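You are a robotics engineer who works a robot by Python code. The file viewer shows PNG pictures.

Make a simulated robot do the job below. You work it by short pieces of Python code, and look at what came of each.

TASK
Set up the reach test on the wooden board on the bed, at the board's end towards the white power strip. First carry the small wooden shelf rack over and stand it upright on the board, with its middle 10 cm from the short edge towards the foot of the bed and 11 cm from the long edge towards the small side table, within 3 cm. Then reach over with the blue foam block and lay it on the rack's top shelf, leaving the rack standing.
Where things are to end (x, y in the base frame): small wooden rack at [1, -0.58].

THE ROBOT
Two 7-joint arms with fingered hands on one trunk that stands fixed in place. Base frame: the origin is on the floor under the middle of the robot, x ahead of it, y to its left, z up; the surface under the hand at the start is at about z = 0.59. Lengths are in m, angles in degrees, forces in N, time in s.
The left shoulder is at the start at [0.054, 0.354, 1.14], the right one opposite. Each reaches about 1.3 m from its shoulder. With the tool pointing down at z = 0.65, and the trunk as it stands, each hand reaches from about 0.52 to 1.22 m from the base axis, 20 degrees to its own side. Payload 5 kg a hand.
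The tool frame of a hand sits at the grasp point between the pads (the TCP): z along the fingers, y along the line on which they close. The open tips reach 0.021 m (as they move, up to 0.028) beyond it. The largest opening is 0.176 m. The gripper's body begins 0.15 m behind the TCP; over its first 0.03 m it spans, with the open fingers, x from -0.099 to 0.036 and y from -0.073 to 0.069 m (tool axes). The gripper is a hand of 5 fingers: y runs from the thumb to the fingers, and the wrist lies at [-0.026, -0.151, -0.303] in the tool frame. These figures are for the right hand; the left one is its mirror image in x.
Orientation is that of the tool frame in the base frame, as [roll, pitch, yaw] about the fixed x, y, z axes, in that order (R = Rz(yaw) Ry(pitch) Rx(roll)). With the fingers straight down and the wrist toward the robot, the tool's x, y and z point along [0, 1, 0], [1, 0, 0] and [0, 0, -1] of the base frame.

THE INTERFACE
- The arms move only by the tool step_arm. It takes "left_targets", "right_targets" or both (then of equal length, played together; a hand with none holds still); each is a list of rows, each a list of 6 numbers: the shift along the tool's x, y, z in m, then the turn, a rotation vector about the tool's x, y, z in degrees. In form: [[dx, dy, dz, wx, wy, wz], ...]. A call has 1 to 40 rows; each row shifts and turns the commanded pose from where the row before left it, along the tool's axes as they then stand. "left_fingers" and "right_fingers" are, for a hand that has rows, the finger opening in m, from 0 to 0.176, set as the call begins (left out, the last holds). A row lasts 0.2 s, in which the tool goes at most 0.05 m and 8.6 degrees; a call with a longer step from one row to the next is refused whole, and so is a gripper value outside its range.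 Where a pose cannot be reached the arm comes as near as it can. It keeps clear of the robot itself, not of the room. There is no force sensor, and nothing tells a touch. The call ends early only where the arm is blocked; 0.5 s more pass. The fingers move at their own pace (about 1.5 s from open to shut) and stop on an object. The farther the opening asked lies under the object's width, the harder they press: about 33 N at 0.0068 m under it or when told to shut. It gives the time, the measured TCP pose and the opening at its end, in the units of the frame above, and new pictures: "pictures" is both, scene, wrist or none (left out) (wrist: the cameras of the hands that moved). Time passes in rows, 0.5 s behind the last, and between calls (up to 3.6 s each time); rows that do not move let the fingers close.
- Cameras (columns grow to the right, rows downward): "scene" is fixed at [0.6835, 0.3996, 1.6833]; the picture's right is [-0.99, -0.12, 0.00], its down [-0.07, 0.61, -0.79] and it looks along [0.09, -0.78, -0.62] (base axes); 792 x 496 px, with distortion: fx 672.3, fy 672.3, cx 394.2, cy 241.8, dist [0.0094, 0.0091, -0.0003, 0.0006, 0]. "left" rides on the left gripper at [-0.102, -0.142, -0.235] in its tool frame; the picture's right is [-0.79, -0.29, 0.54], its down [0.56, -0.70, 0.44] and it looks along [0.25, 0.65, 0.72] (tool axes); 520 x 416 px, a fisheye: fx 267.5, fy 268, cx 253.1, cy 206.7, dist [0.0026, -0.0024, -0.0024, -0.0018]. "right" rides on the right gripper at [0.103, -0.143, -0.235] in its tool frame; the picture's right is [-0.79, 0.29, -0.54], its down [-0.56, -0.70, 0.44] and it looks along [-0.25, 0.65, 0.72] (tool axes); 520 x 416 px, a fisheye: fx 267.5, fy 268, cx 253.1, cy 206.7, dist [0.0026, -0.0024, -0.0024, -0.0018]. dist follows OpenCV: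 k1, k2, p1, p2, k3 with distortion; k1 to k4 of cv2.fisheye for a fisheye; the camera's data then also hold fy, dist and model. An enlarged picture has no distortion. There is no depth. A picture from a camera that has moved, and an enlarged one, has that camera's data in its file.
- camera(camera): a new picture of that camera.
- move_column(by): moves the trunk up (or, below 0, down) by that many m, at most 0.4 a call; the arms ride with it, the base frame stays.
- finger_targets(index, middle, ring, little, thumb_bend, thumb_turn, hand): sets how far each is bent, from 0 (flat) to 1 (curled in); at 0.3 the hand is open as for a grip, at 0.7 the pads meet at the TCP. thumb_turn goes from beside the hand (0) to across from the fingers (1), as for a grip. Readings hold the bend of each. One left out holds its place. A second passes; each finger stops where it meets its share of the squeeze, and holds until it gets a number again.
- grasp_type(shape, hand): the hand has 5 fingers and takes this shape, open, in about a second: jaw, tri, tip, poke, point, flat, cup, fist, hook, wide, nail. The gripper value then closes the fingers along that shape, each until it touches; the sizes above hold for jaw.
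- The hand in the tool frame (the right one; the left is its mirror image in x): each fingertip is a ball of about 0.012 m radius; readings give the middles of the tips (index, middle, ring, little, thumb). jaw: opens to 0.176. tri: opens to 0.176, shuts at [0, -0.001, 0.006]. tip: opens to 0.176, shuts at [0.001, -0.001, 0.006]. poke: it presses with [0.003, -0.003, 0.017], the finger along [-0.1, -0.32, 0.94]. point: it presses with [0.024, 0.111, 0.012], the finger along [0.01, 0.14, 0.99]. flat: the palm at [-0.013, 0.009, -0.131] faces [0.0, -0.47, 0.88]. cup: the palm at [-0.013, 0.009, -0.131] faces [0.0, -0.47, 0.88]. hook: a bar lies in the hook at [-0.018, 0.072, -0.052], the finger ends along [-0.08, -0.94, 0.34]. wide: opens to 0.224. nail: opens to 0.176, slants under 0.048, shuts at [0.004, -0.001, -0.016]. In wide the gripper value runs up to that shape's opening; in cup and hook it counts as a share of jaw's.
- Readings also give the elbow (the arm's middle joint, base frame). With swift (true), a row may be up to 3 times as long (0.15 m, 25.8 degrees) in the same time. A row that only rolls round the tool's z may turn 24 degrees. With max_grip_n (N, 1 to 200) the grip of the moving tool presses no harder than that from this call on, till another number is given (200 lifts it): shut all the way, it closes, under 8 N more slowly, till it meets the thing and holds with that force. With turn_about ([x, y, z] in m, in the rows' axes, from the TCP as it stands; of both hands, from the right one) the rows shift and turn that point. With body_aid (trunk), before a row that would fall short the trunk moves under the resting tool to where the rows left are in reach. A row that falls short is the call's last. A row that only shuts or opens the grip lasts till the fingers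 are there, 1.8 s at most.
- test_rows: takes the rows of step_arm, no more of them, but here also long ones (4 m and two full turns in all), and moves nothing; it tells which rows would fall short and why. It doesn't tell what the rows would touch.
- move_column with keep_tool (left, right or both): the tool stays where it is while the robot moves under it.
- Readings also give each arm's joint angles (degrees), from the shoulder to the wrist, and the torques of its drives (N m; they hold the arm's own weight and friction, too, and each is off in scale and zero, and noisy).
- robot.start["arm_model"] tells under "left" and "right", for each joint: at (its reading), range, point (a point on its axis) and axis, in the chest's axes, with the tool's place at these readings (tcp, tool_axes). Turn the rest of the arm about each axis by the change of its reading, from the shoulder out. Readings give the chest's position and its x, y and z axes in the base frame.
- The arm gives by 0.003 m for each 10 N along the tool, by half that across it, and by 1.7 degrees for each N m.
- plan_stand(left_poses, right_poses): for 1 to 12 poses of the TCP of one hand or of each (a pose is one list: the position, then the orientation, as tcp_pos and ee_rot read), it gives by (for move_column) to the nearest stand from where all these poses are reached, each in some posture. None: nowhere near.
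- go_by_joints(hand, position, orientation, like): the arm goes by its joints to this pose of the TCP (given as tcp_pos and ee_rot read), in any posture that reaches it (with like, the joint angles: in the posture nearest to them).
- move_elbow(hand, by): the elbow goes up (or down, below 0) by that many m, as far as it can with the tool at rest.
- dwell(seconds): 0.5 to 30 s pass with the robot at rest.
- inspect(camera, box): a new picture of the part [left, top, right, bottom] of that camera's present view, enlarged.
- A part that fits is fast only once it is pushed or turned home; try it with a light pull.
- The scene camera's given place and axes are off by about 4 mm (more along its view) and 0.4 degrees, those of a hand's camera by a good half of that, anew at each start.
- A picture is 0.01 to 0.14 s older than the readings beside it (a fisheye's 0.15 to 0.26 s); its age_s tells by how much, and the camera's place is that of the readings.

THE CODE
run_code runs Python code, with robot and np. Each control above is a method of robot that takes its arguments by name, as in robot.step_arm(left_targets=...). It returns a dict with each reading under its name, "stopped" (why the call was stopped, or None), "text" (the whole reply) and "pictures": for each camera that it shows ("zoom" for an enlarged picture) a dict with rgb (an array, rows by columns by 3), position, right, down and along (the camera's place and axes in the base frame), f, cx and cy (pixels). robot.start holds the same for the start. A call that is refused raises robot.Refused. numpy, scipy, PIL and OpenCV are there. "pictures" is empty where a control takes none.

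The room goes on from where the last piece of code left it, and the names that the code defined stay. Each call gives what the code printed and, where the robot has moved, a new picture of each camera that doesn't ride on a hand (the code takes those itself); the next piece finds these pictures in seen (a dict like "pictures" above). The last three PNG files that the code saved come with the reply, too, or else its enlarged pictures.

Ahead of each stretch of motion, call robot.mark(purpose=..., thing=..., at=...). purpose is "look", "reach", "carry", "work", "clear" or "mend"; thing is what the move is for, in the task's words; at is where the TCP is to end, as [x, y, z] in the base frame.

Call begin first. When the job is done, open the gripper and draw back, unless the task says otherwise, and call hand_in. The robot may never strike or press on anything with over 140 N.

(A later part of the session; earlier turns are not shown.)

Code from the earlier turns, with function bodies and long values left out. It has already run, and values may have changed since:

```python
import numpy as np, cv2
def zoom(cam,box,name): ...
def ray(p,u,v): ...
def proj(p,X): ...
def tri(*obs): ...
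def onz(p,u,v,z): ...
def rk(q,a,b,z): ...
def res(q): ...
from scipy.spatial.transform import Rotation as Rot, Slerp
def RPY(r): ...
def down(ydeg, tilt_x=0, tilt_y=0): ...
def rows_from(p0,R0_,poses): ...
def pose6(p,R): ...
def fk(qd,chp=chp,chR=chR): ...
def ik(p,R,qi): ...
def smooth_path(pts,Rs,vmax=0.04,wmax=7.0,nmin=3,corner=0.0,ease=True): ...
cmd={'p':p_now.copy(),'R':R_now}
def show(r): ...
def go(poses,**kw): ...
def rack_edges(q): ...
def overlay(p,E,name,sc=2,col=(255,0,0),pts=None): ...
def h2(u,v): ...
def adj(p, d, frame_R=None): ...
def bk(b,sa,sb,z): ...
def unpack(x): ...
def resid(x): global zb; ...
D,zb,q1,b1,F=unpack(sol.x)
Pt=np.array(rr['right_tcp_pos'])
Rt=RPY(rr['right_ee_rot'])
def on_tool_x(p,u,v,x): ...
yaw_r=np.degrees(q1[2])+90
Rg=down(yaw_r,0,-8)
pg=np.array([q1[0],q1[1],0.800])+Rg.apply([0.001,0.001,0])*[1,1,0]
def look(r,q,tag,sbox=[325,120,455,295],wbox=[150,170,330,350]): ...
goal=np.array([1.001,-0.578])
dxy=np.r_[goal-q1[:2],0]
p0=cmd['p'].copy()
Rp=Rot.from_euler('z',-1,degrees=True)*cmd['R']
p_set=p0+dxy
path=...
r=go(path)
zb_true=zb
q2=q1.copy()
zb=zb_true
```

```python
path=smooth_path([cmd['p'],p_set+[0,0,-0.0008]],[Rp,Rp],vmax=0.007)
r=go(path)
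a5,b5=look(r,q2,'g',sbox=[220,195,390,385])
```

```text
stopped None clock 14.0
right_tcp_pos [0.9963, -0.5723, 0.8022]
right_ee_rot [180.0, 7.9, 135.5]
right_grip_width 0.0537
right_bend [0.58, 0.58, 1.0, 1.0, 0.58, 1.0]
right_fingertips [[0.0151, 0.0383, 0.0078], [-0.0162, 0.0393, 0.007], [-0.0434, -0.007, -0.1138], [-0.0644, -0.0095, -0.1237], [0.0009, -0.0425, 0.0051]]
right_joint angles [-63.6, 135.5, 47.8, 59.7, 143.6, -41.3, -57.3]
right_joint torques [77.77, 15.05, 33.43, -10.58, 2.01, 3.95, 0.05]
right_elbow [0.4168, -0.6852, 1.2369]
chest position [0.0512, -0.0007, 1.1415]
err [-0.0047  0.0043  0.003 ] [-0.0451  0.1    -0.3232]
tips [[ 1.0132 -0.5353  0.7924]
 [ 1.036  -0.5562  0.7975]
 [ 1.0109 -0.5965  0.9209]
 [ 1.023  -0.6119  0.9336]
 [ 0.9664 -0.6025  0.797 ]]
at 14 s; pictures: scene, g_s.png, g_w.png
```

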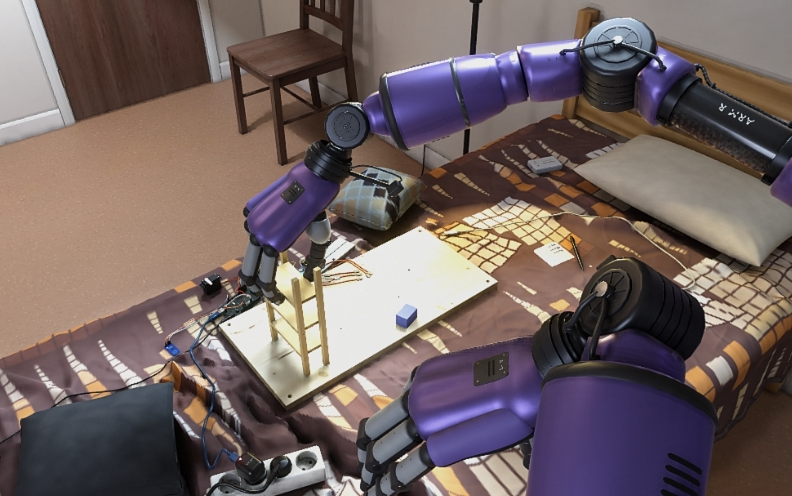

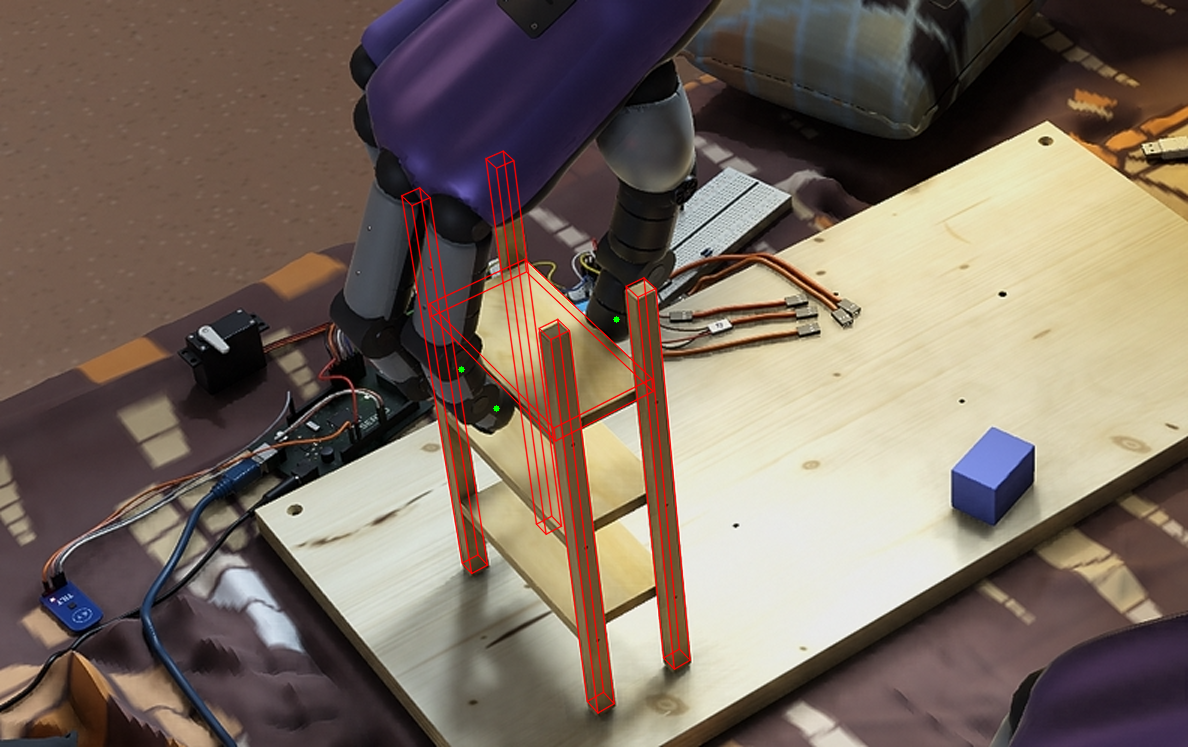

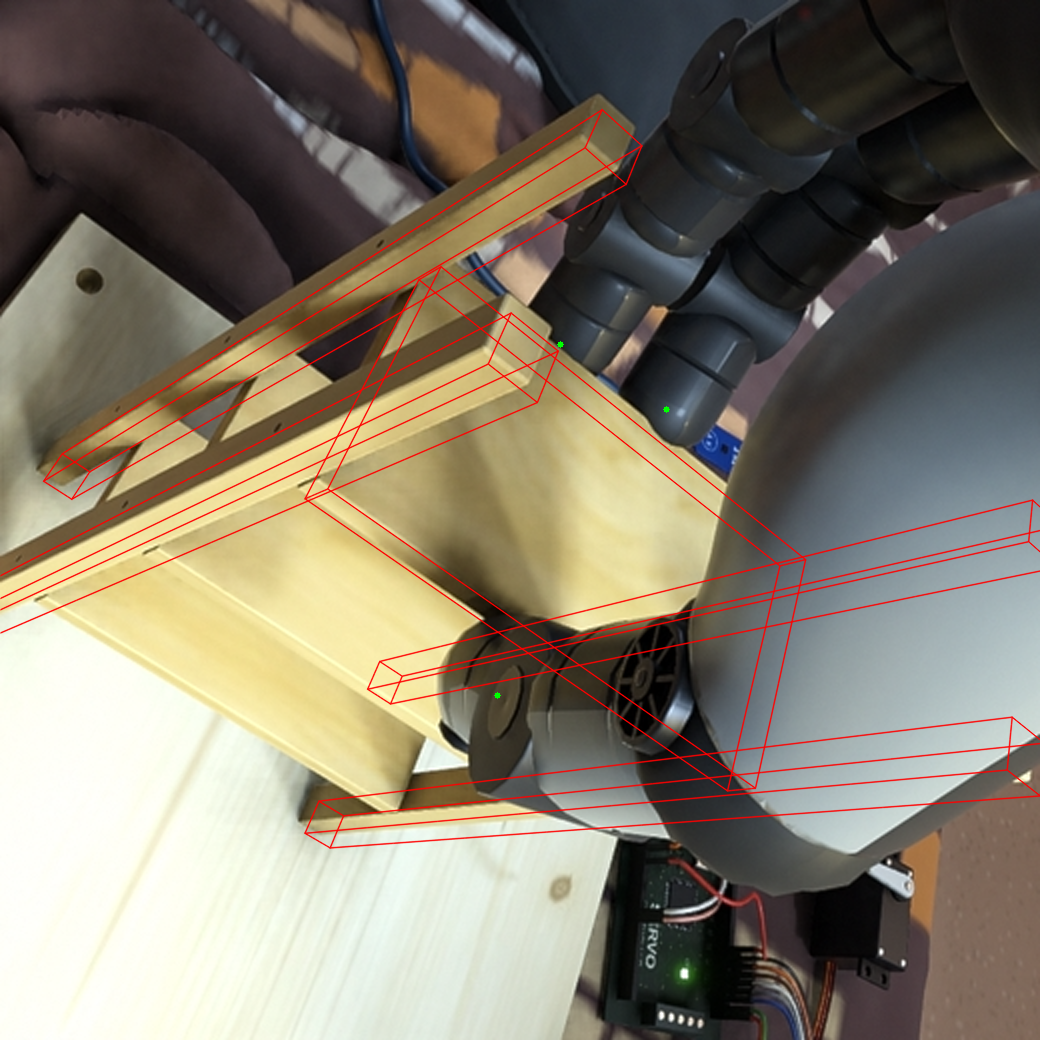

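```python
Zf=zoom('scene',[262,325,342,385],'feet.png')
p_off=np.array(r['right_tcp_pos'])-cmd['p']
print(p_off)
yb=np.degrees(b1[2])+90
Rb=down(yb)
pb=np.array([b1[0],b1[1],zb+0.026])+Rb.apply([0,0.001,0])
print(yb,pb)
up=cmd['p']+[0,0,0.125]
mid=np.array([0.86,-0.65,0.90])
pre_b=pb+[0,0,0.07]
path_b=smooth_path([cmd['p'],up,np.r_[pre_b[:2]*0.6+up[:2]*.4,0.91],pre_b],[Rp,Rp,Slerp([0,1],Rot.concatenate([Rp,Rb]))(0.6),Rb],vmax=0.04,wmax=7.5,corner=0.06)
for pp,RR in path_b: print(pp,RR.as_euler('xyz',degrees=True))
print(len(path_b),robot.test_rows(right_targets=rows_from(cmd['p'],cmd['R'],path_b+[(pb,Rb)]))['text'])
```

```text
feet.png {'position': array([0.6835, 0.3996, 1.6833]), 'right': array([-0.9932, -0.1161,  0.    ]), 'down': array([-0.0717,  0.6137, -0.7863]), 'along': array([ 0.0913, -0.781 , -0.6179]), 'f': 5586.9, 'cx': 1162.2, 'cy': -691.5, 'age_s': 0.128} (498, 792, 3)
[-0.0047  0.0043  0.003 ]
-27.004040491540167 [ 0.7803 -0.6938  0.6287]
[ 1.001  -0.5766  0.8115] [180.       8.     135.1736]
[ 1.001  -0.5766  0.841 ] [180.       8.     135.1736]
[ 1.0001 -0.5771  0.8786] [180.       8.     135.1736]
[ 0.9864 -0.5843  0.9091] [179.9394   7.9163 134.2973]
[ 0.973  -0.5915  0.9168] [179.4986   7.2082 127.2261]
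[ 0.9551 -0.6009  0.919 ] [179.1496   6.4518 120.1714]
[ 0.9339 -0.6122  0.917 ] [178.8971   5.6585 113.1316]
[ 0.9126 -0.6235  0.9144] [178.7443   4.8405 106.1044]
[ 0.8934 -0.6337  0.9084] [178.6932   4.0101  99.0873]
[ 0.8767 -0.6426  0.8983] [178.7442   3.1796  92.0773]
[ 0.854  -0.6546  0.872 ] [178.8495   2.5606  86.7916]
[ 0.8388 -0.6627  0.8386] [178.9917   2.0174  82.066 ]
[ 0.8245 -0.6703  0.8046] [179.1743   1.4973  77.4269]
[ 0.8103 -0.6778  0.7705] [179.3984   0.9936  72.7871]
[ 0.7961 -0.6854  0.7365] [179.6625   0.5097  68.1459]
[ 0.785  -0.6913  0.7099] [179.8957   0.1472  64.5159]
[ 0.7803 -0.6938  0.6987] [180.      0.     62.996]
17 every row is in reach
right fingertips at the last pose, as now bent (base frame): [[0.819, -0.696, 0.624], [0.805, -0.723, 0.624], [0.751, -0.728, 0.745], [0.74, -0.745, 0.753], [0.74, -0.673, 0.625]]
at 14 s; pictures: scene, feet.png
```

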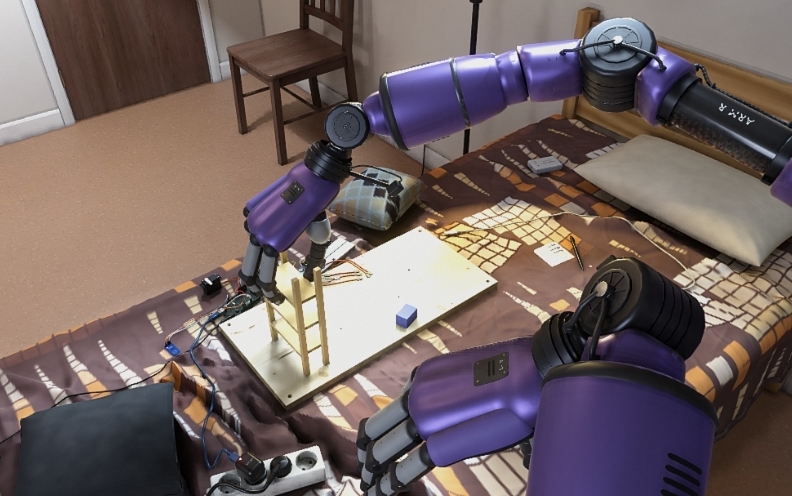

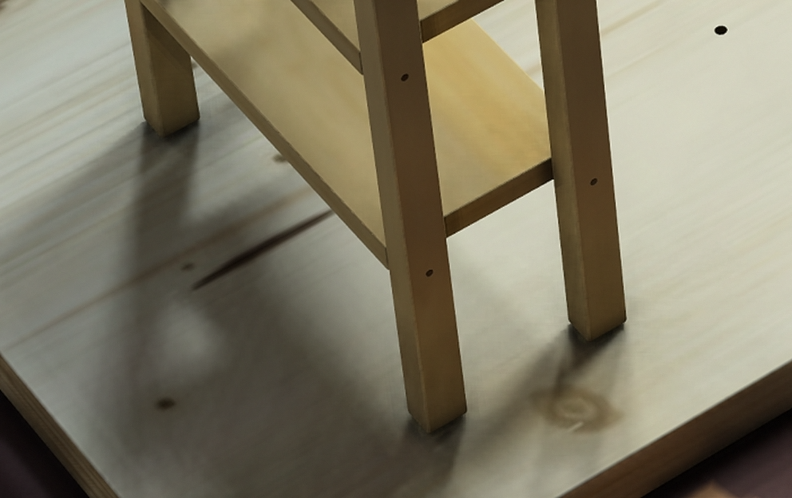

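```python
cmd['p']=cmd['p']+np.array([-0.004,0.003,0.001])
robot.mark(purpose='clear',thing='small wooden shelf rack',at=list(map(float,cmd['p']+[0,0,0.11])))
r=go([(cmd['p'],cmd['R'])],right_fingers=0.082)
a6,b6=look(r,q2,'g',sbox=[220,195,390,385])
```

```text
stopped None clock 15.7
right_tcp_pos [0.9966, -0.5719, 0.8019]
right_ee_rot [179.9, 7.9, 135.5]
right_grip_width 0.0816
right_bend [0.51, 0.51, 0.95, 0.96, 0.51, 1.0]
right_fingertips [[0.0146, 0.0523, 0.0071], [-0.0163, 0.0527, 0.0068], [-0.0445, -0.0132, -0.0968], [-0.0635, -0.0141, -0.1092], [-0.0006, -0.0547, 0.0049]]
right_joint angles [-63.7, 135.5, 47.8, 59.7, 143.6, -41.3, -57.4]
right_joint torques [76.87, 15.77, 32.99, -10.46, 1.89, 3.82, 0.1]
right_elbow [0.4171, -0.683, 1.2348]
chest position [0.0511, -0.0007, 1.1415]
err [-0.0004  0.0017  0.0017] [-0.1451  0.1003 -0.3232]
tips [[ 1.0236 -0.5251  0.793 ]
 [ 1.0457 -0.5463  0.7975]
 [ 1.0092 -0.603   0.9039]
 [ 1.0207 -0.6157  0.9188]
 [ 0.9592 -0.6118  0.797 ]]
at 16 s; pictures: scene, g_s.png, g_w.png
```

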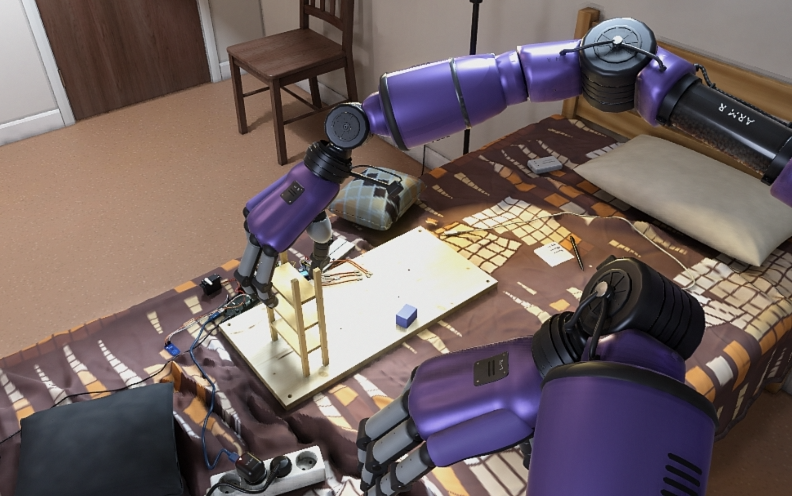

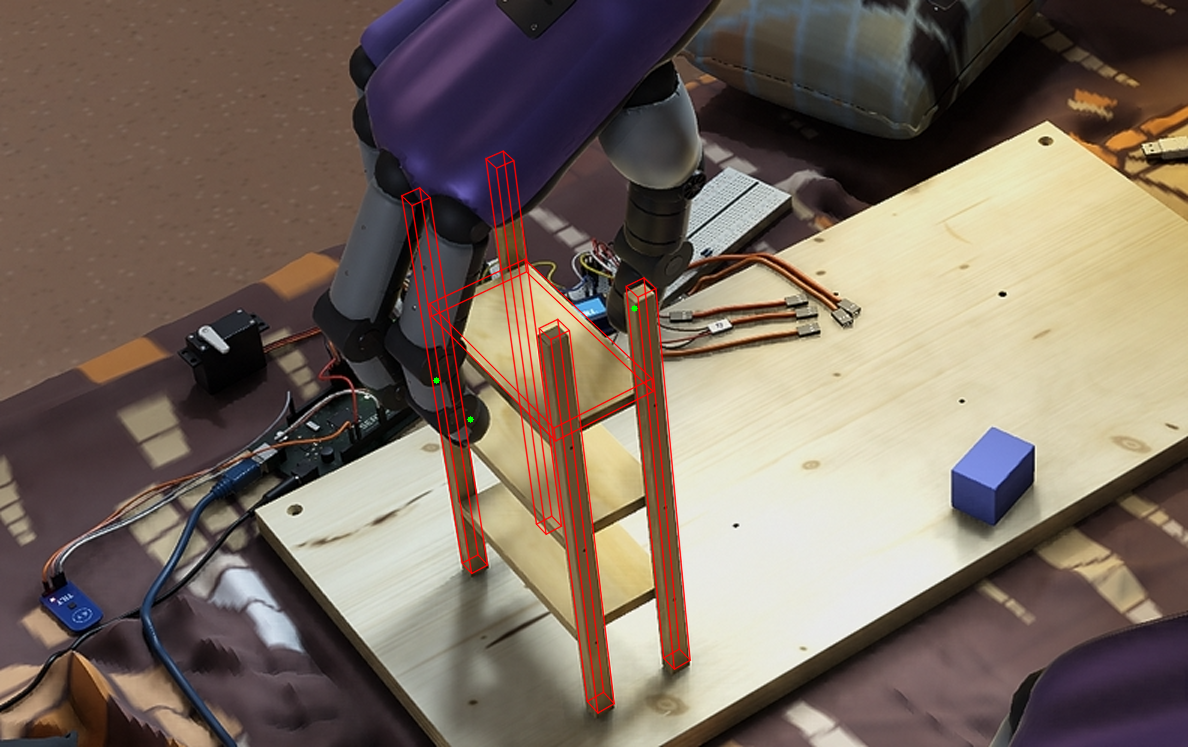

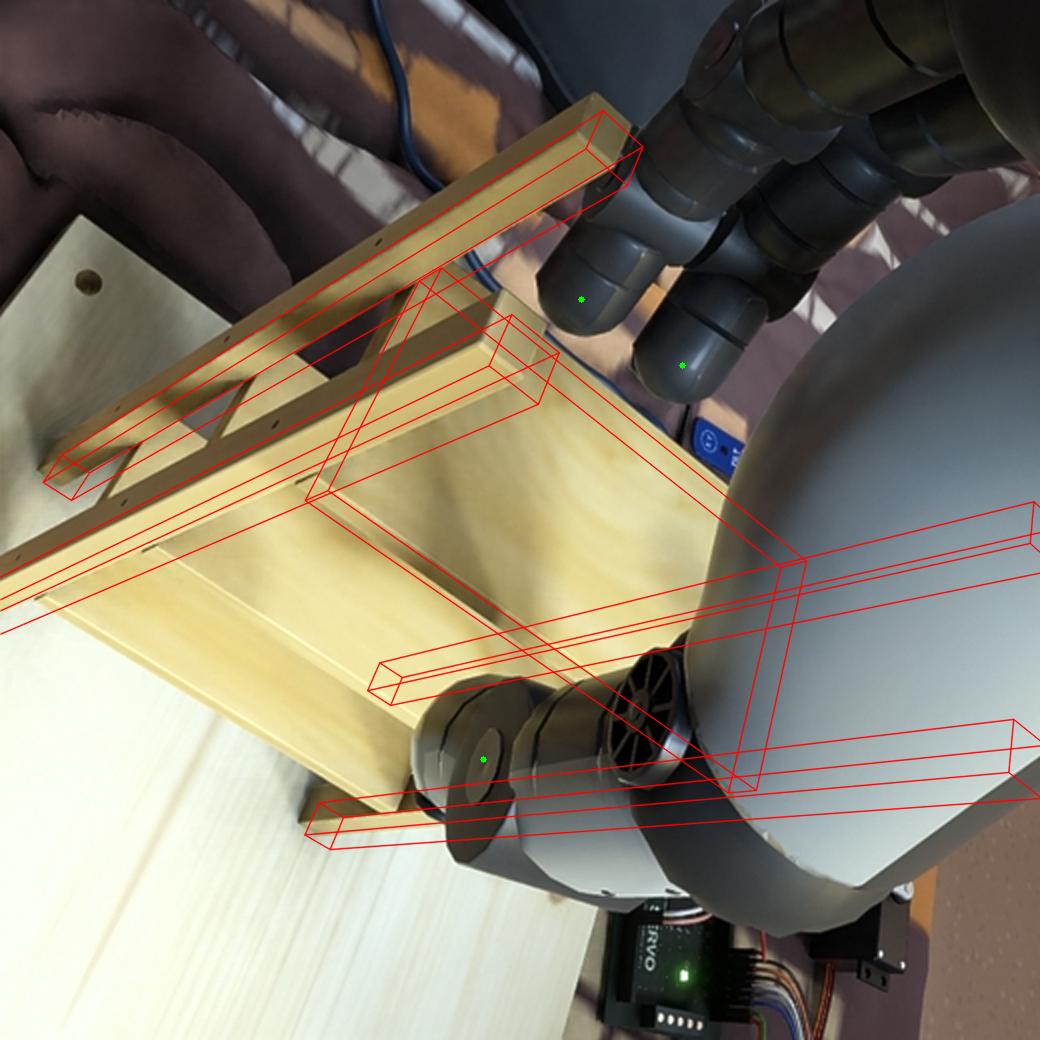

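```python
up=cmd['p']+[0,0,0.13]
pre_b=pb+[0,0,0.055]
path_b=smooth_path([cmd['p'],up,np.r_[pre_b[:2]*0.65+up[:2]*.35,0.91],pre_b],[Rp,Rp,Slerp([0,1],Rot.concatenate([Rp,Rb]))(0.6),Rb],vmax=0.04,wmax=7.5,corner=0.045)
print([np.round(p_,3) for p_,_ in path_b[:7]])
robot.mark(purpose='reach',thing='blue foam block',at=list(map(float,pb)))
r=go(path_b)
def blk_edges(b,z0):
    c=[[bk(b,sa,sb,z) for sa,sb in[(1,1),(1,-1),(-1,-1),(-1,1)]] for z in(z0,z0+b[5])];E=[]
    for i in range(4): E+= [(c[0][i],c[0][(i+1)%4]),(c[1][i],c[1][(i+1)%4]),(c[0][i],c[1][i])]
    return E
def look2(r,E,tag,sbox,wbox=[170,190,330,350]):
    Pt=np.array(r['right_tcp_pos']);Rt=RPY(r['right_ee_rot']);tips=Pt+Rt.apply(np.array(r['right_fingertips']))
    a=robot.inspect(camera='scene',box=sbox)['pictures']['zoom'];b=robot.inspect(camera='right',box=wbox)['pictures']['zoom']
    overlay(adj(a,D['s']),E,tag+'_s.png',sc=1.5,pts=tips[[0,1,4]]);overlay(adj(b,D['r']),E,tag+'_w.png',sc=2,pts=tips[[0,1,4]])
    print('tips',tips)
    return a,b
a7,b7=look2(r,blk_edges(b1,zb)+rack_edges(q2),'g',[240,230,470,385])
```

```text
[array([ 0.997, -0.574,  0.813]), array([ 0.997, -0.574,  0.843]), array([ 0.997, -0.574,  0.882]), array([ 0.987, -0.579,  0.918]), array([ 0.972, -0.588,  0.925]), array([ 0.95 , -0.6  ,  0.923]), array([ 0.926, -0.613,  0.92 ])]
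stopped None clock 19.6
right_tcp_pos [0.7784, -0.6941, 0.6839]
right_ee_rot [179.9, -0.1, 63.0]
right_grip_width 0.082
right_bend [0.51, 0.51, 0.95, 0.96, 0.51, 1.0]
right_fingertips [[0.0146, 0.0523, 0.0071], [-0.0163, 0.0527, 0.0068], [-0.0445, -0.0132, -0.0968], [-0.0632, -0.0146, -0.108], [-0.0006, -0.0547, 0.0049]]
right_joint angles [-40.1, 125.4, 10.4, 103.6, 50.1, -33.7, 98.6]
right_joint torques [55.12, 32.75, 29.12, -7.89, -3.41, -0.43, 0.02]
right_elbow [0.2954, -0.7565, 1.3149]
chest position [0.0502, -0.0013, 1.1429]
err [-0.0019 -0.0003  0.0002] [-0.1    0.1   -0.004]
tips [[ 0.8316 -0.7048  0.6769]
 [ 0.818  -0.7325  0.6772]
 [ 0.7462 -0.7278  0.7806]
 [ 0.7364 -0.7439  0.7918]
 [ 0.7294 -0.6698  0.6789]]
at 20 s; pictures: scene, g_s.png, g_w.png
```

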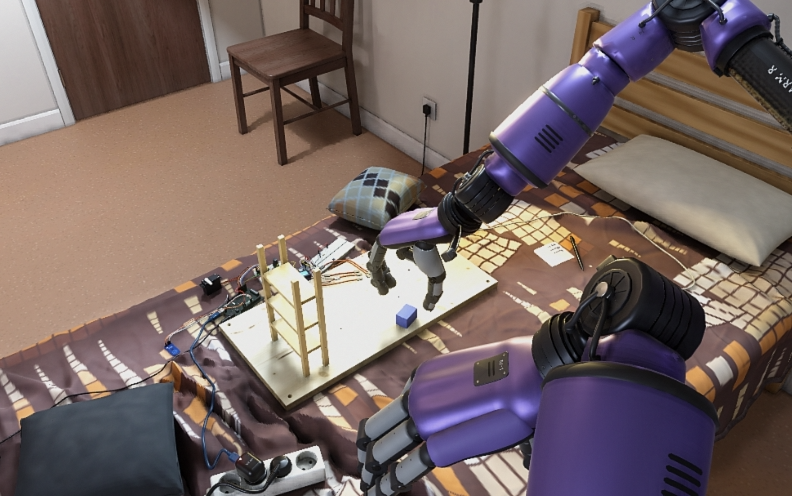

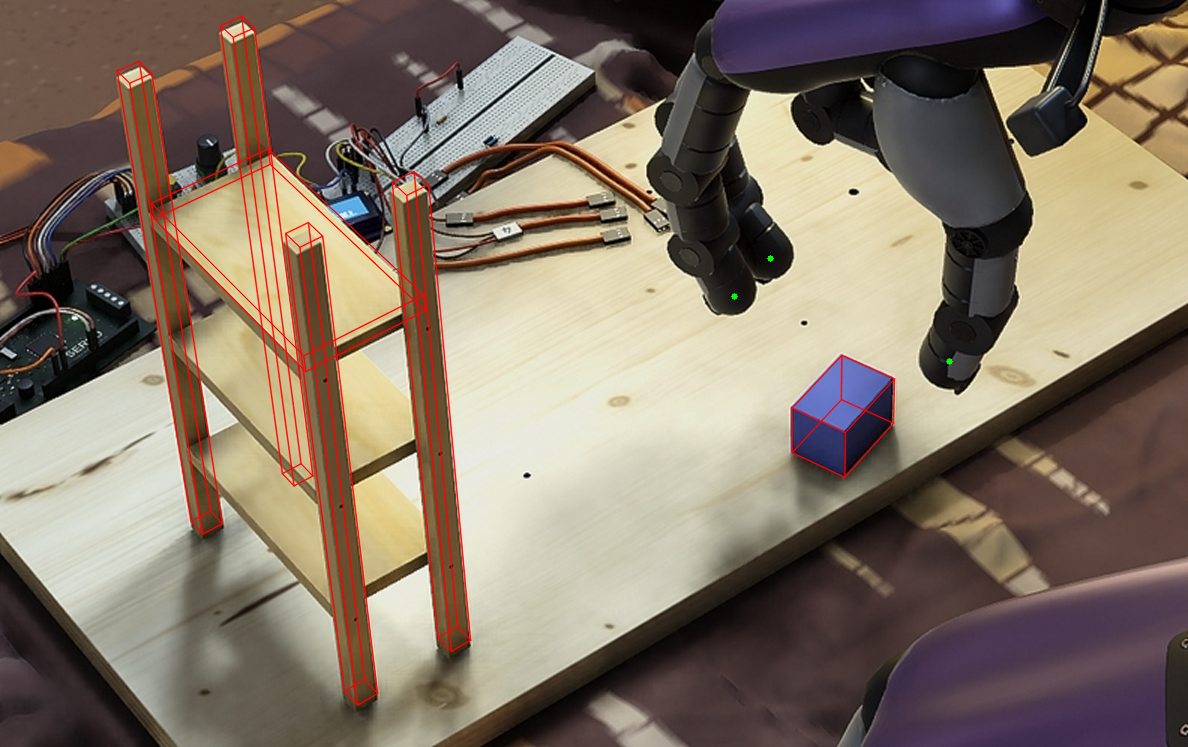

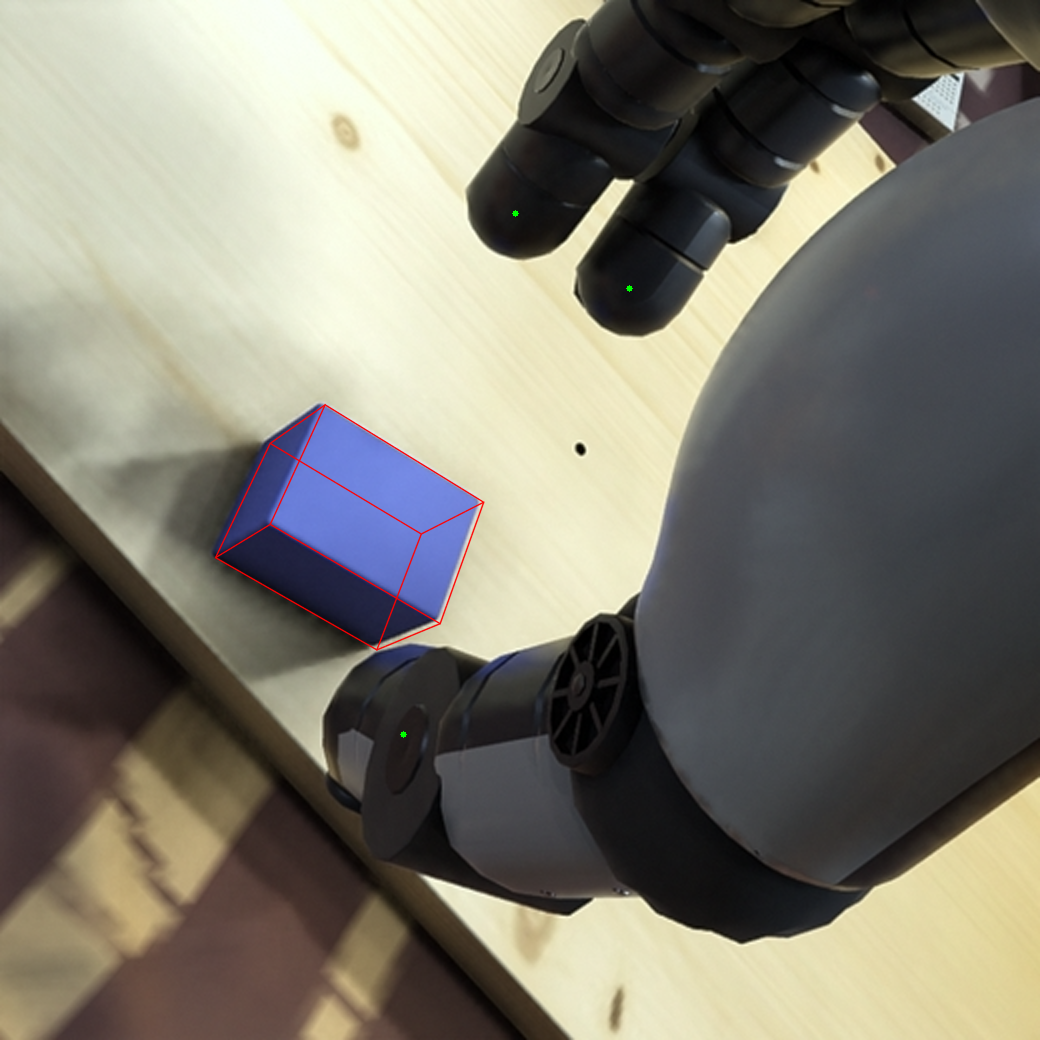

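```python
pb2=pb+np.array([0.0015,0.0005,-0.0005])
path=smooth_path([cmd['p'],pb2],[Rb,Rb],vmax=0.018)
r=go(path,right_fingers=0.052)
r=go([(cmd['p'],cmd['R'])],right_fingers=0.0,max_grip_n=6)
a8,b8=look2(r,blk_edges(b1,zb),'g',[360,265,470,345])
```

```text
stopped None clock 21.4
right_tcp_pos [0.7826, -0.6944, 0.6287]
right_ee_rot [179.8, 0.0, 63.1]
right_grip_width 0.0511
right_bend [0.58, 0.58, 0.95, 0.96, 0.59, 1.0]
right_fingertips [[0.0146, 0.0379, 0.007], [-0.0165, 0.0382, 0.0066], [-0.0447, -0.012, -0.0976], [-0.0645, -0.0143, -0.1072], [-0.0005, -0.0401, 0.0061]]
right_joint angles [-49.1, 124.7, 15.6, 100.5, 44.0, -33.7, 103.2]
right_joint torques [56.42, 26.96, 29.21, -6.45, -3.36, -0.78, 0.12]
right_elbow [0.317, -0.7575, 1.272]
chest position [0.0503, -0.0012, 1.1428]
err [ 0.0008 -0.0011  0.0005] [-0.2     0.0002 -0.104 ]
stopped None clock 22.9
right_tcp_pos [0.7828, -0.6944, 0.6289]
right_ee_rot [179.8, 0.0, 63.1]
right_grip_width 0.0156
right_bend [0.65, 0.67, 0.95, 0.96, 0.66, 1.0]
right_fingertips [[0.0147, 0.0228, 0.007], [-0.0164, 0.0194, 0.0074], [-0.0447, -0.012, -0.0976], [-0.0645, -0.0143, -0.1072], [0.0002, -0.0231, 0.0065]]
right_joint angles [-49.1, 124.7, 15.6, 100.5, 44.0, -33.7, 103.2]
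right_joint torques [55.99, 26.97, 28.45, -6.16, -3.22, -0.78, -0.02]
right_elbow [0.317, -0.7575, 1.272]
chest position [0.0504, -0.0012, 1.1428]
err [ 0.001  -0.0011  0.0007] [-0.2     0.0002 -0.104 ]
tips [[ 0.8098 -0.6916  0.622 ]
 [ 0.7927 -0.7178  0.6216]
 [ 0.7516 -0.7287  0.7265]
 [ 0.7405 -0.7453  0.736 ]
 [ 0.7623 -0.6838  0.6223]]
at 23 s; pictures: scene, g_s.png, g_w.png
```

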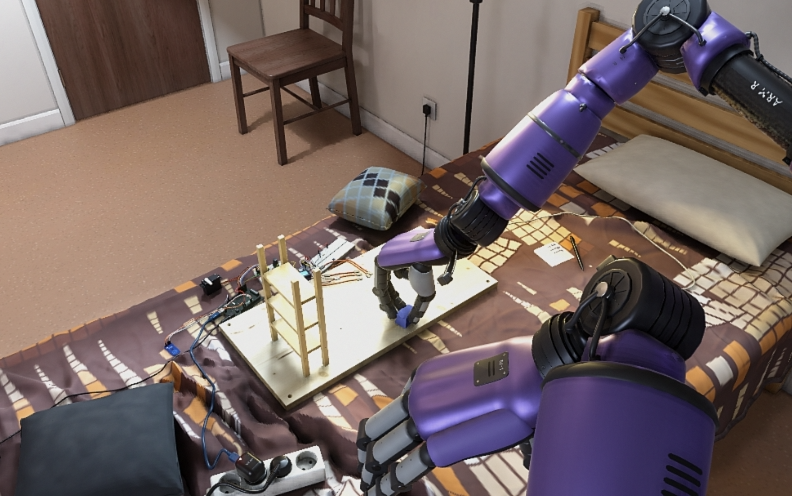

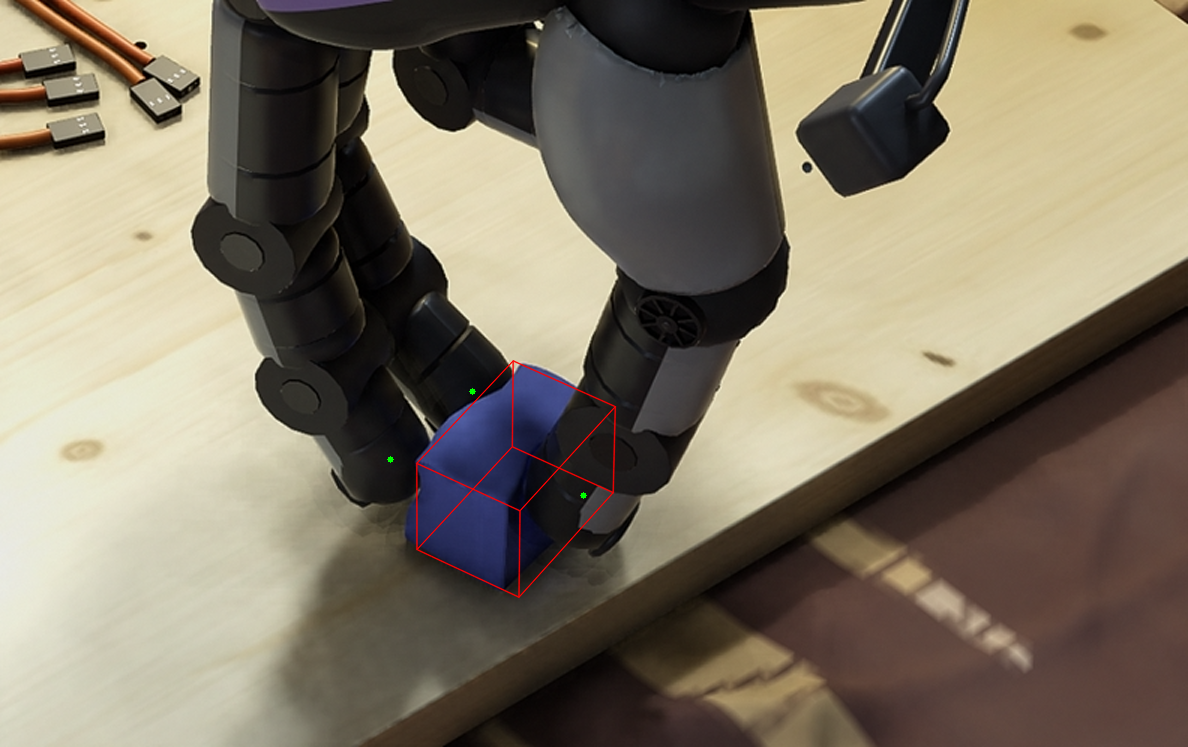

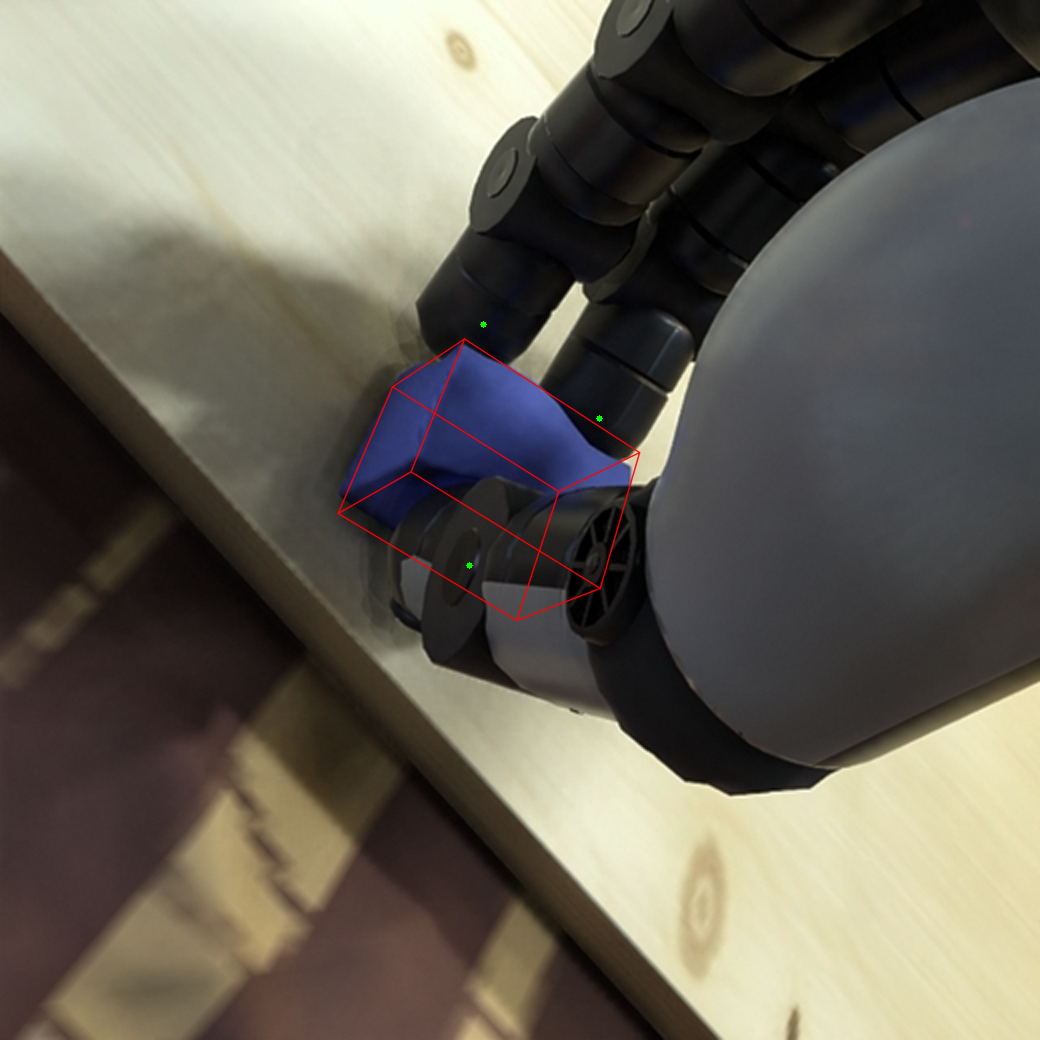

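```python
rc=np.array([1.000,-0.576])
Rs_=down(45.2)
p_pl=np.r_[rc,cmd['p'][2]+q1[7]]+Rs_.apply([0.001,0.001,0])
p0=cmd['p'].copy()
wp=[p0,p0+[0,0,0.05],np.r_[p0[:2]*0.65+rc*.35,0.92],np.r_[p_pl[:2],0.94],p_pl+[0,0,0.02]]
sl=Slerp([0,1],Rot.concatenate([Rb,Rs_]))
path=smooth_path(wp,[Rb,Rb,sl(0.48),Rs_,Rs_],vmax=0.036,wmax=7,corner=0.04)
for pp,RR in path: print(pp,RR.as_euler('xyz',degrees=True))
t=robot.test_rows(right_targets=rows_from(cmd['p'],cmd['R'],path+[(p_pl,Rs_)]));print(t['text'])
if t['text'].startswith('every row is in reach'):
    robot.mark(purpose='carry',thing='blue foam block',at=list(map(float,p_pl)))
    r=go(path)
    q3=q2.copy();q3[:2]=rc
    b2_=b1.copy();b2_[:2]=rc;b2_[2]=q3[2]
    a9,b9=look2(r,blk_edges(b2_,zb+q1[7]+0.02)+rack_edges(q3),'g',[225,205,365,325],wbox=[160,180,340,360])
```

```text
[ 0.7818 -0.6933  0.6393] [180.      0.     62.996]
[ 0.7823 -0.693   0.6656] [180.      0.     62.996]
[ 0.7883 -0.6898  0.6985] [180.       0.      65.9109]
[ 0.7983 -0.6844  0.7303] [180.       0.      70.4617]
[ 0.8083 -0.679   0.762 ] [-180.        0.       75.0115]
[ 0.8183 -0.6736  0.7938] [180.       0.      79.5613]
[ 0.8283 -0.6683  0.8255] [-180.        0.       84.1112]
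[ 0.8384 -0.6629  0.8573] [180.      0.     88.661]
[ 0.8486 -0.6573  0.8889] [180.       0.      93.2342]
[ 0.8663 -0.6478  0.9138] [180.       0.      98.5648]
[ 0.8866 -0.6367  0.9237] [180.       0.     105.1214]
[ 0.9112 -0.6232  0.9275] [180.      0.    111.678]
[ 0.9359 -0.6097  0.931 ] [-180.        0.      118.2346]
[ 0.9607 -0.5961  0.9345] [180.       0.     124.7912]
[ 0.9825 -0.5842  0.9341] [180.       0.     131.3479]
[ 0.9978 -0.5758  0.9172] [180.    0.  135.2]
[ 1.     -0.5746  0.8837] [180.    0.  135.2]
[ 1.     -0.5746  0.8574] [180.    0.  135.2]
[ 1.     -0.5746  0.8463] [180.    0.  135.2]
every row is in reach
right fingertips at the last pose, as now bent (base frame): [[0.996, -0.557, 0.819], [1.02, -0.576, 0.82], [1.022, -0.614, 0.928], [1.035, -0.629, 0.939], [0.983, -0.592, 0.822]]
stopped None clock 29.4
right_tcp_pos [0.9986, -0.5759, 0.8441]
right_ee_rot [180.0, -0.1, 135.3]
right_grip_width 0.0001
right_bend [0.7, 0.7, 1.0, 1.0, 0.67, 1.0]
right_fingertips [[0.0159, 0.0084, 0.0082], [-0.015, 0.0096, 0.0084], [-0.0448, -0.0072, -0.1138], [-0.0657, -0.0106, -0.1237], [-0.0007, -0.0223, 0.0061]]
right_joint angles [-64.8, 140.3, 45.7, 46.5, 156.4, -54.6, -62.1]
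right_joint torques [79.63, 15.53, 28.83, -13.43, 3.2, 2.37, -0.05]
right_elbow [0.4428, -0.6533, 1.2467]
chest position [0.0503, 0.0005, 1.1472]
err [-0.0014 -0.0013 -0.0022] [ 0.0001  0.1    -0.1   ]
tips [[ 0.9932 -0.5587  0.8359]
 [ 1.016  -0.5796  0.8357]
 [ 1.0255 -0.6127  0.9578]
 [ 1.038  -0.6298  0.9677]
 [ 0.9834 -0.5922  0.838 ]]
at 29 s; pictures: scene, g_s.png, g_w.png
```

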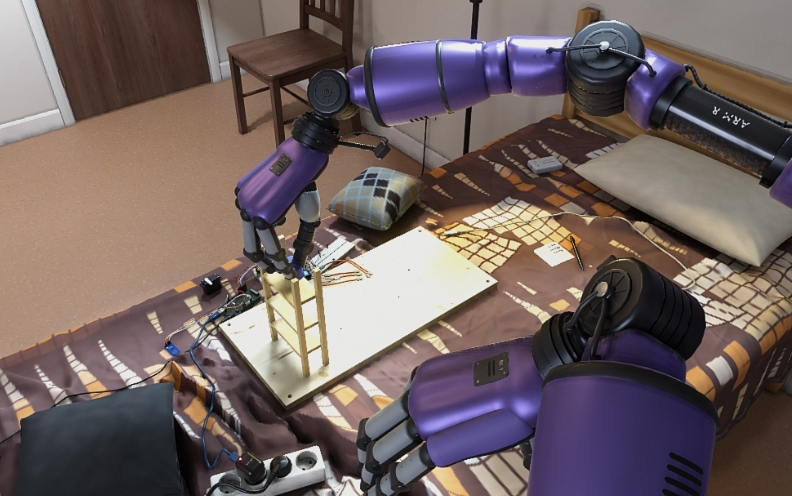

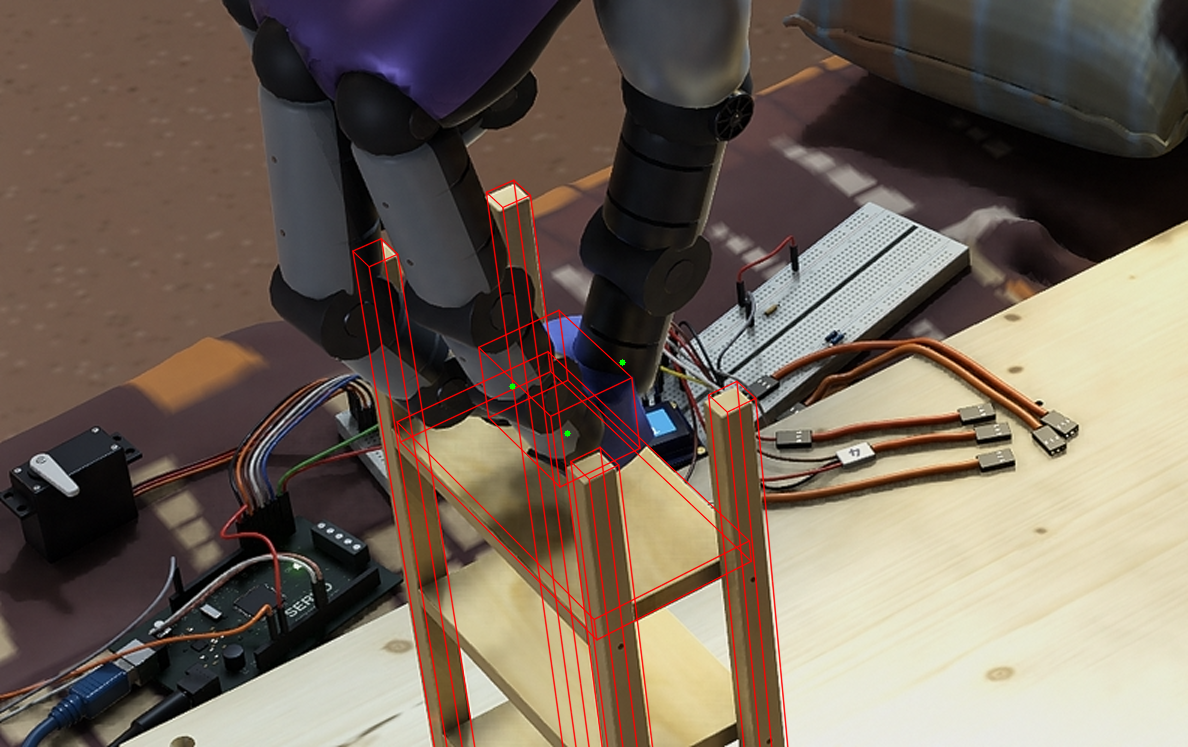

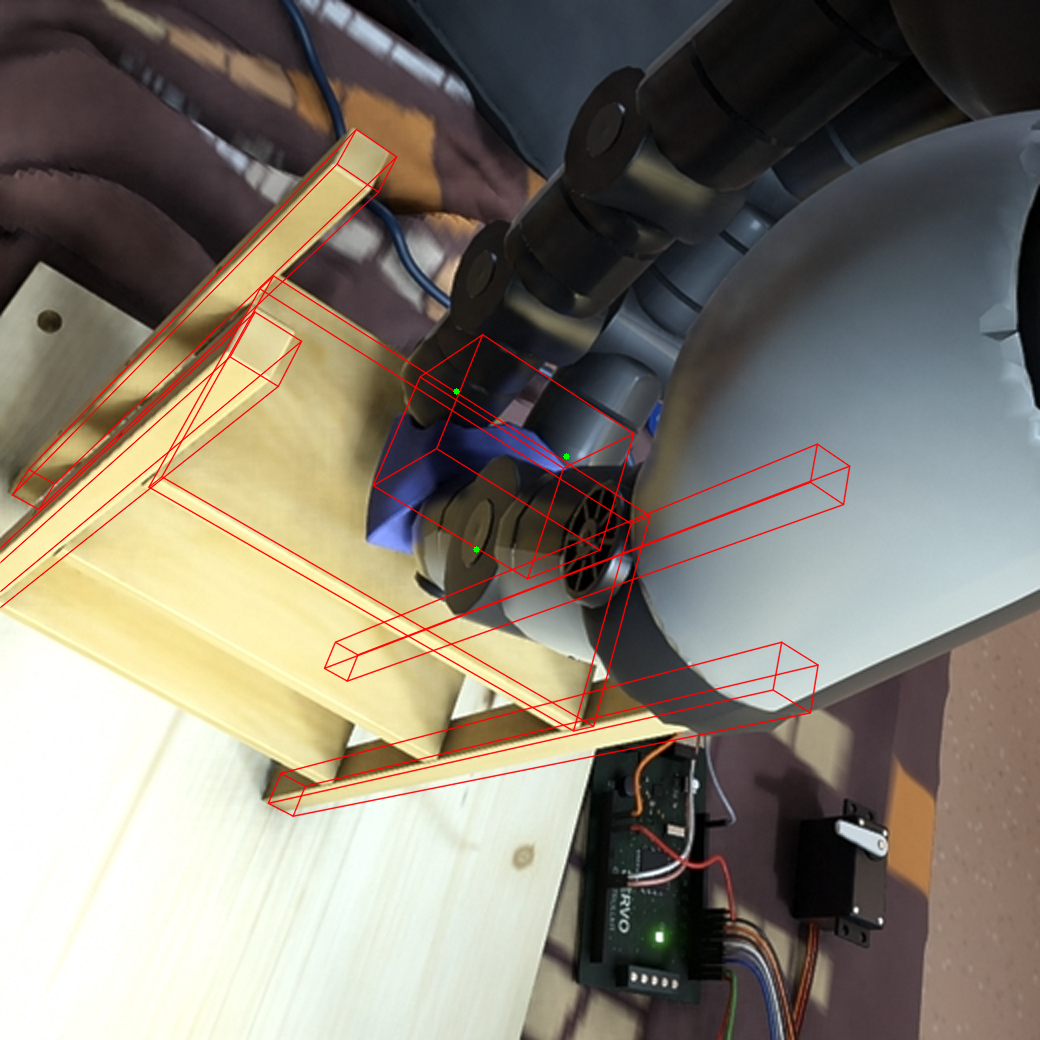

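```python
za=zoom('scene',[270,245,330,300],'za.png')
zb_=zoom('right',[205,235,285,305],'zb.png')
zl=zoom('left',[380,0,520,130],'zl.png')
```

```text
za.png {'position': array([0.6835, 0.3996, 1.6833]), 'right': array([-0.9932, -0.1161,  0.    ]), 'down': array([-0.0717,  0.6137, -0.7863]), 'along': array([ 0.0913, -0.781 , -0.6179]), 'f': 6083.5, 'cx': 1248.3, 'cy': -28.9, 'age_s': 0.115} (498, 792, 3)
zb.png {'position': array([ 0.8261, -0.6048,  1.0804]), 'right': array([ 0.766 , -0.3513,  0.5383]), 'down': array([-0.0967, -0.8909, -0.4438]), 'along': array([ 0.6355,  0.2879, -0.7163]), 'f': 1643.9, 'cx': 313.1, 'cy': -146.8, 'age_s': 0.173} (520, 520, 3)
zl.png {'position': array([ 0.5129, -0.202 ,  1.1794]), 'right': array([-0.2879, -0.7905, -0.5404]), 'down': array([-0.7026,  0.5579, -0.4418]), 'along': array([ 0.6507,  0.2525, -0.7161]), 'f': 284.9, 'cx': -91.1, 'cy': 610.7, 'age_s': 0.184} (520, 520, 3)
at 29 s; pictures: za.png, zb.png, zl.png
```

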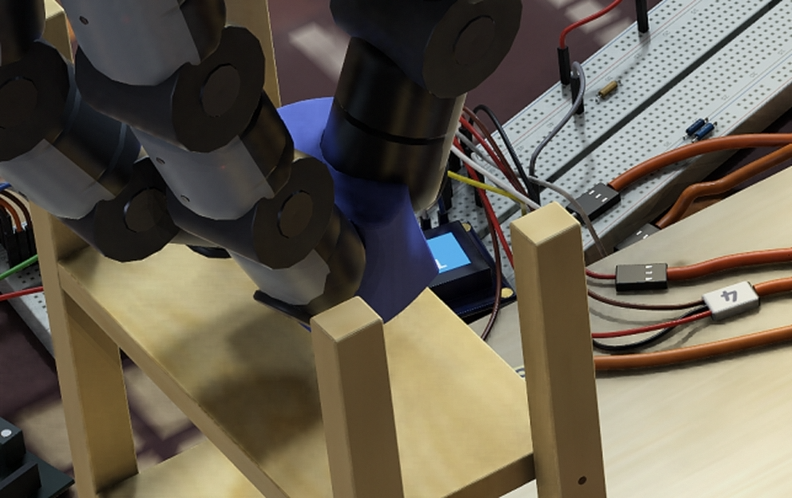

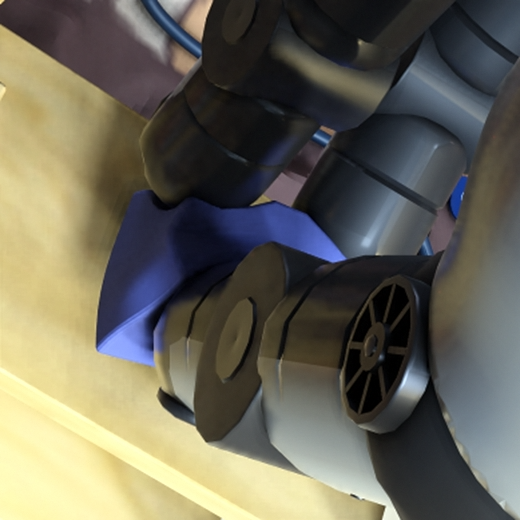

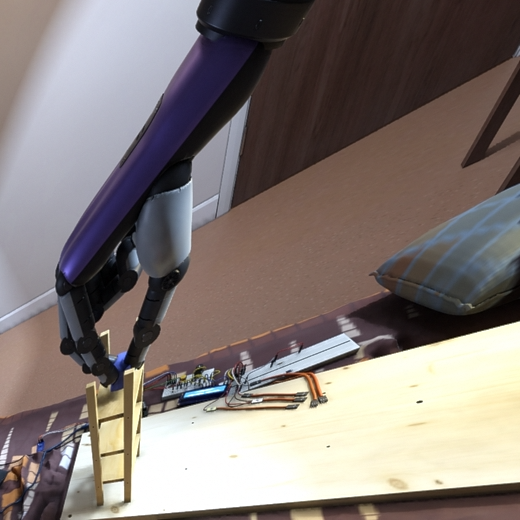

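```python
X,e=tri((adj(za,D['s']),438,275),(adj(zb_,D['r']),97,349));print(X,e)
Pt=np.array(r['right_tcp_pos']);Rt=RPY(r['right_ee_rot']);print(Rt.inv().apply(X-Pt),'shelf',zb+q1[7])
# post top as a check
print(tri((adj(za,D['s']),551,222),(adj(b9,D['r']),*h2(262,345))))
print(on_tool_x(adj(zb_,D['r']),137,190,0.022))
```

```text
[ 0.9723 -0.5819  0.8156] [0.0004, 0.0004]
[ 0.0144 -0.0228  0.0285] shelf 0.8008444923746626
(array([ 0.9366, -0.5463,  0.8644]), [0.0001, 0.0001])
[0.022  0.0032 0.021 ]
at 29 s; pictures: none, as the robot has not moved
```

```python
p_pl=cmd['p']+np.array([0.0042,0.0035,-0.0158])
robot.mark(purpose='carry',thing='blue foam block',at=list(map(float,p_pl)))
r=go(smooth_path([cmd['p'],p_pl],[Rs_,Rs_],vmax=0.007))
za=zoom('scene',[270,245,330,300],'za.png')
zb_=zoom('right',[205,235,285,305],'zb.png')
```

```text
stopped None clock 31.2
right_tcp_pos [1.0018, -0.572, 0.8384]
right_ee_rot [179.8, 0.4, 135.2]
right_grip_width 0.0001
right_bend [0.7, 0.7, 1.0, 1.0, 0.67, 1.0]
right_fingertips [[0.0159, 0.0084, 0.0082], [-0.015, 0.0096, 0.0084], [-0.0448, -0.0072, -0.1138], [-0.0657, -0.0106, -0.1237], [-0.0007, -0.0223, 0.0061]]
right_joint angles [-64.3, 142.0, 40.0, 46.7, 162.5, -52.3, -64.8]
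right_joint torques [79.53, 15.81, 26.75, -15.32, 2.98, 2.28, 0.06]
right_elbow [0.4475, -0.6434, 1.2576]
chest position [0.0488, -0.0002, 1.1531]
err [-0.0024 -0.0009  0.0079] [-0.2    -0.4    -0.0007]
za.png {'position': array([0.6835, 0.3996, 1.6833]), 'right': array([-0.9932, -0.1161,  0.    ]), 'down': array([-0.0717,  0.6137, -0.7863]), 'along': array([ 0.0913, -0.781 , -0.6179]), 'f': 6083.5, 'cx': 1248.3, 'cy': -28.9, 'age_s': 0.13} (498, 792, 3)
zb.png {'position': array([ 0.8259, -0.6003,  1.0733]), 'right': array([ 0.7594, -0.3515,  0.5475]), 'down': array([-0.0973, -0.8934, -0.4387]), 'along': array([ 0.6433,  0.2798, -0.7127]), 'f': 1643.9, 'cx': 313.1, 'cy': -146.8, 'age_s': 0.188} (520, 520, 3)
at 31 s; pictures: scene, za.png, zb.png
```

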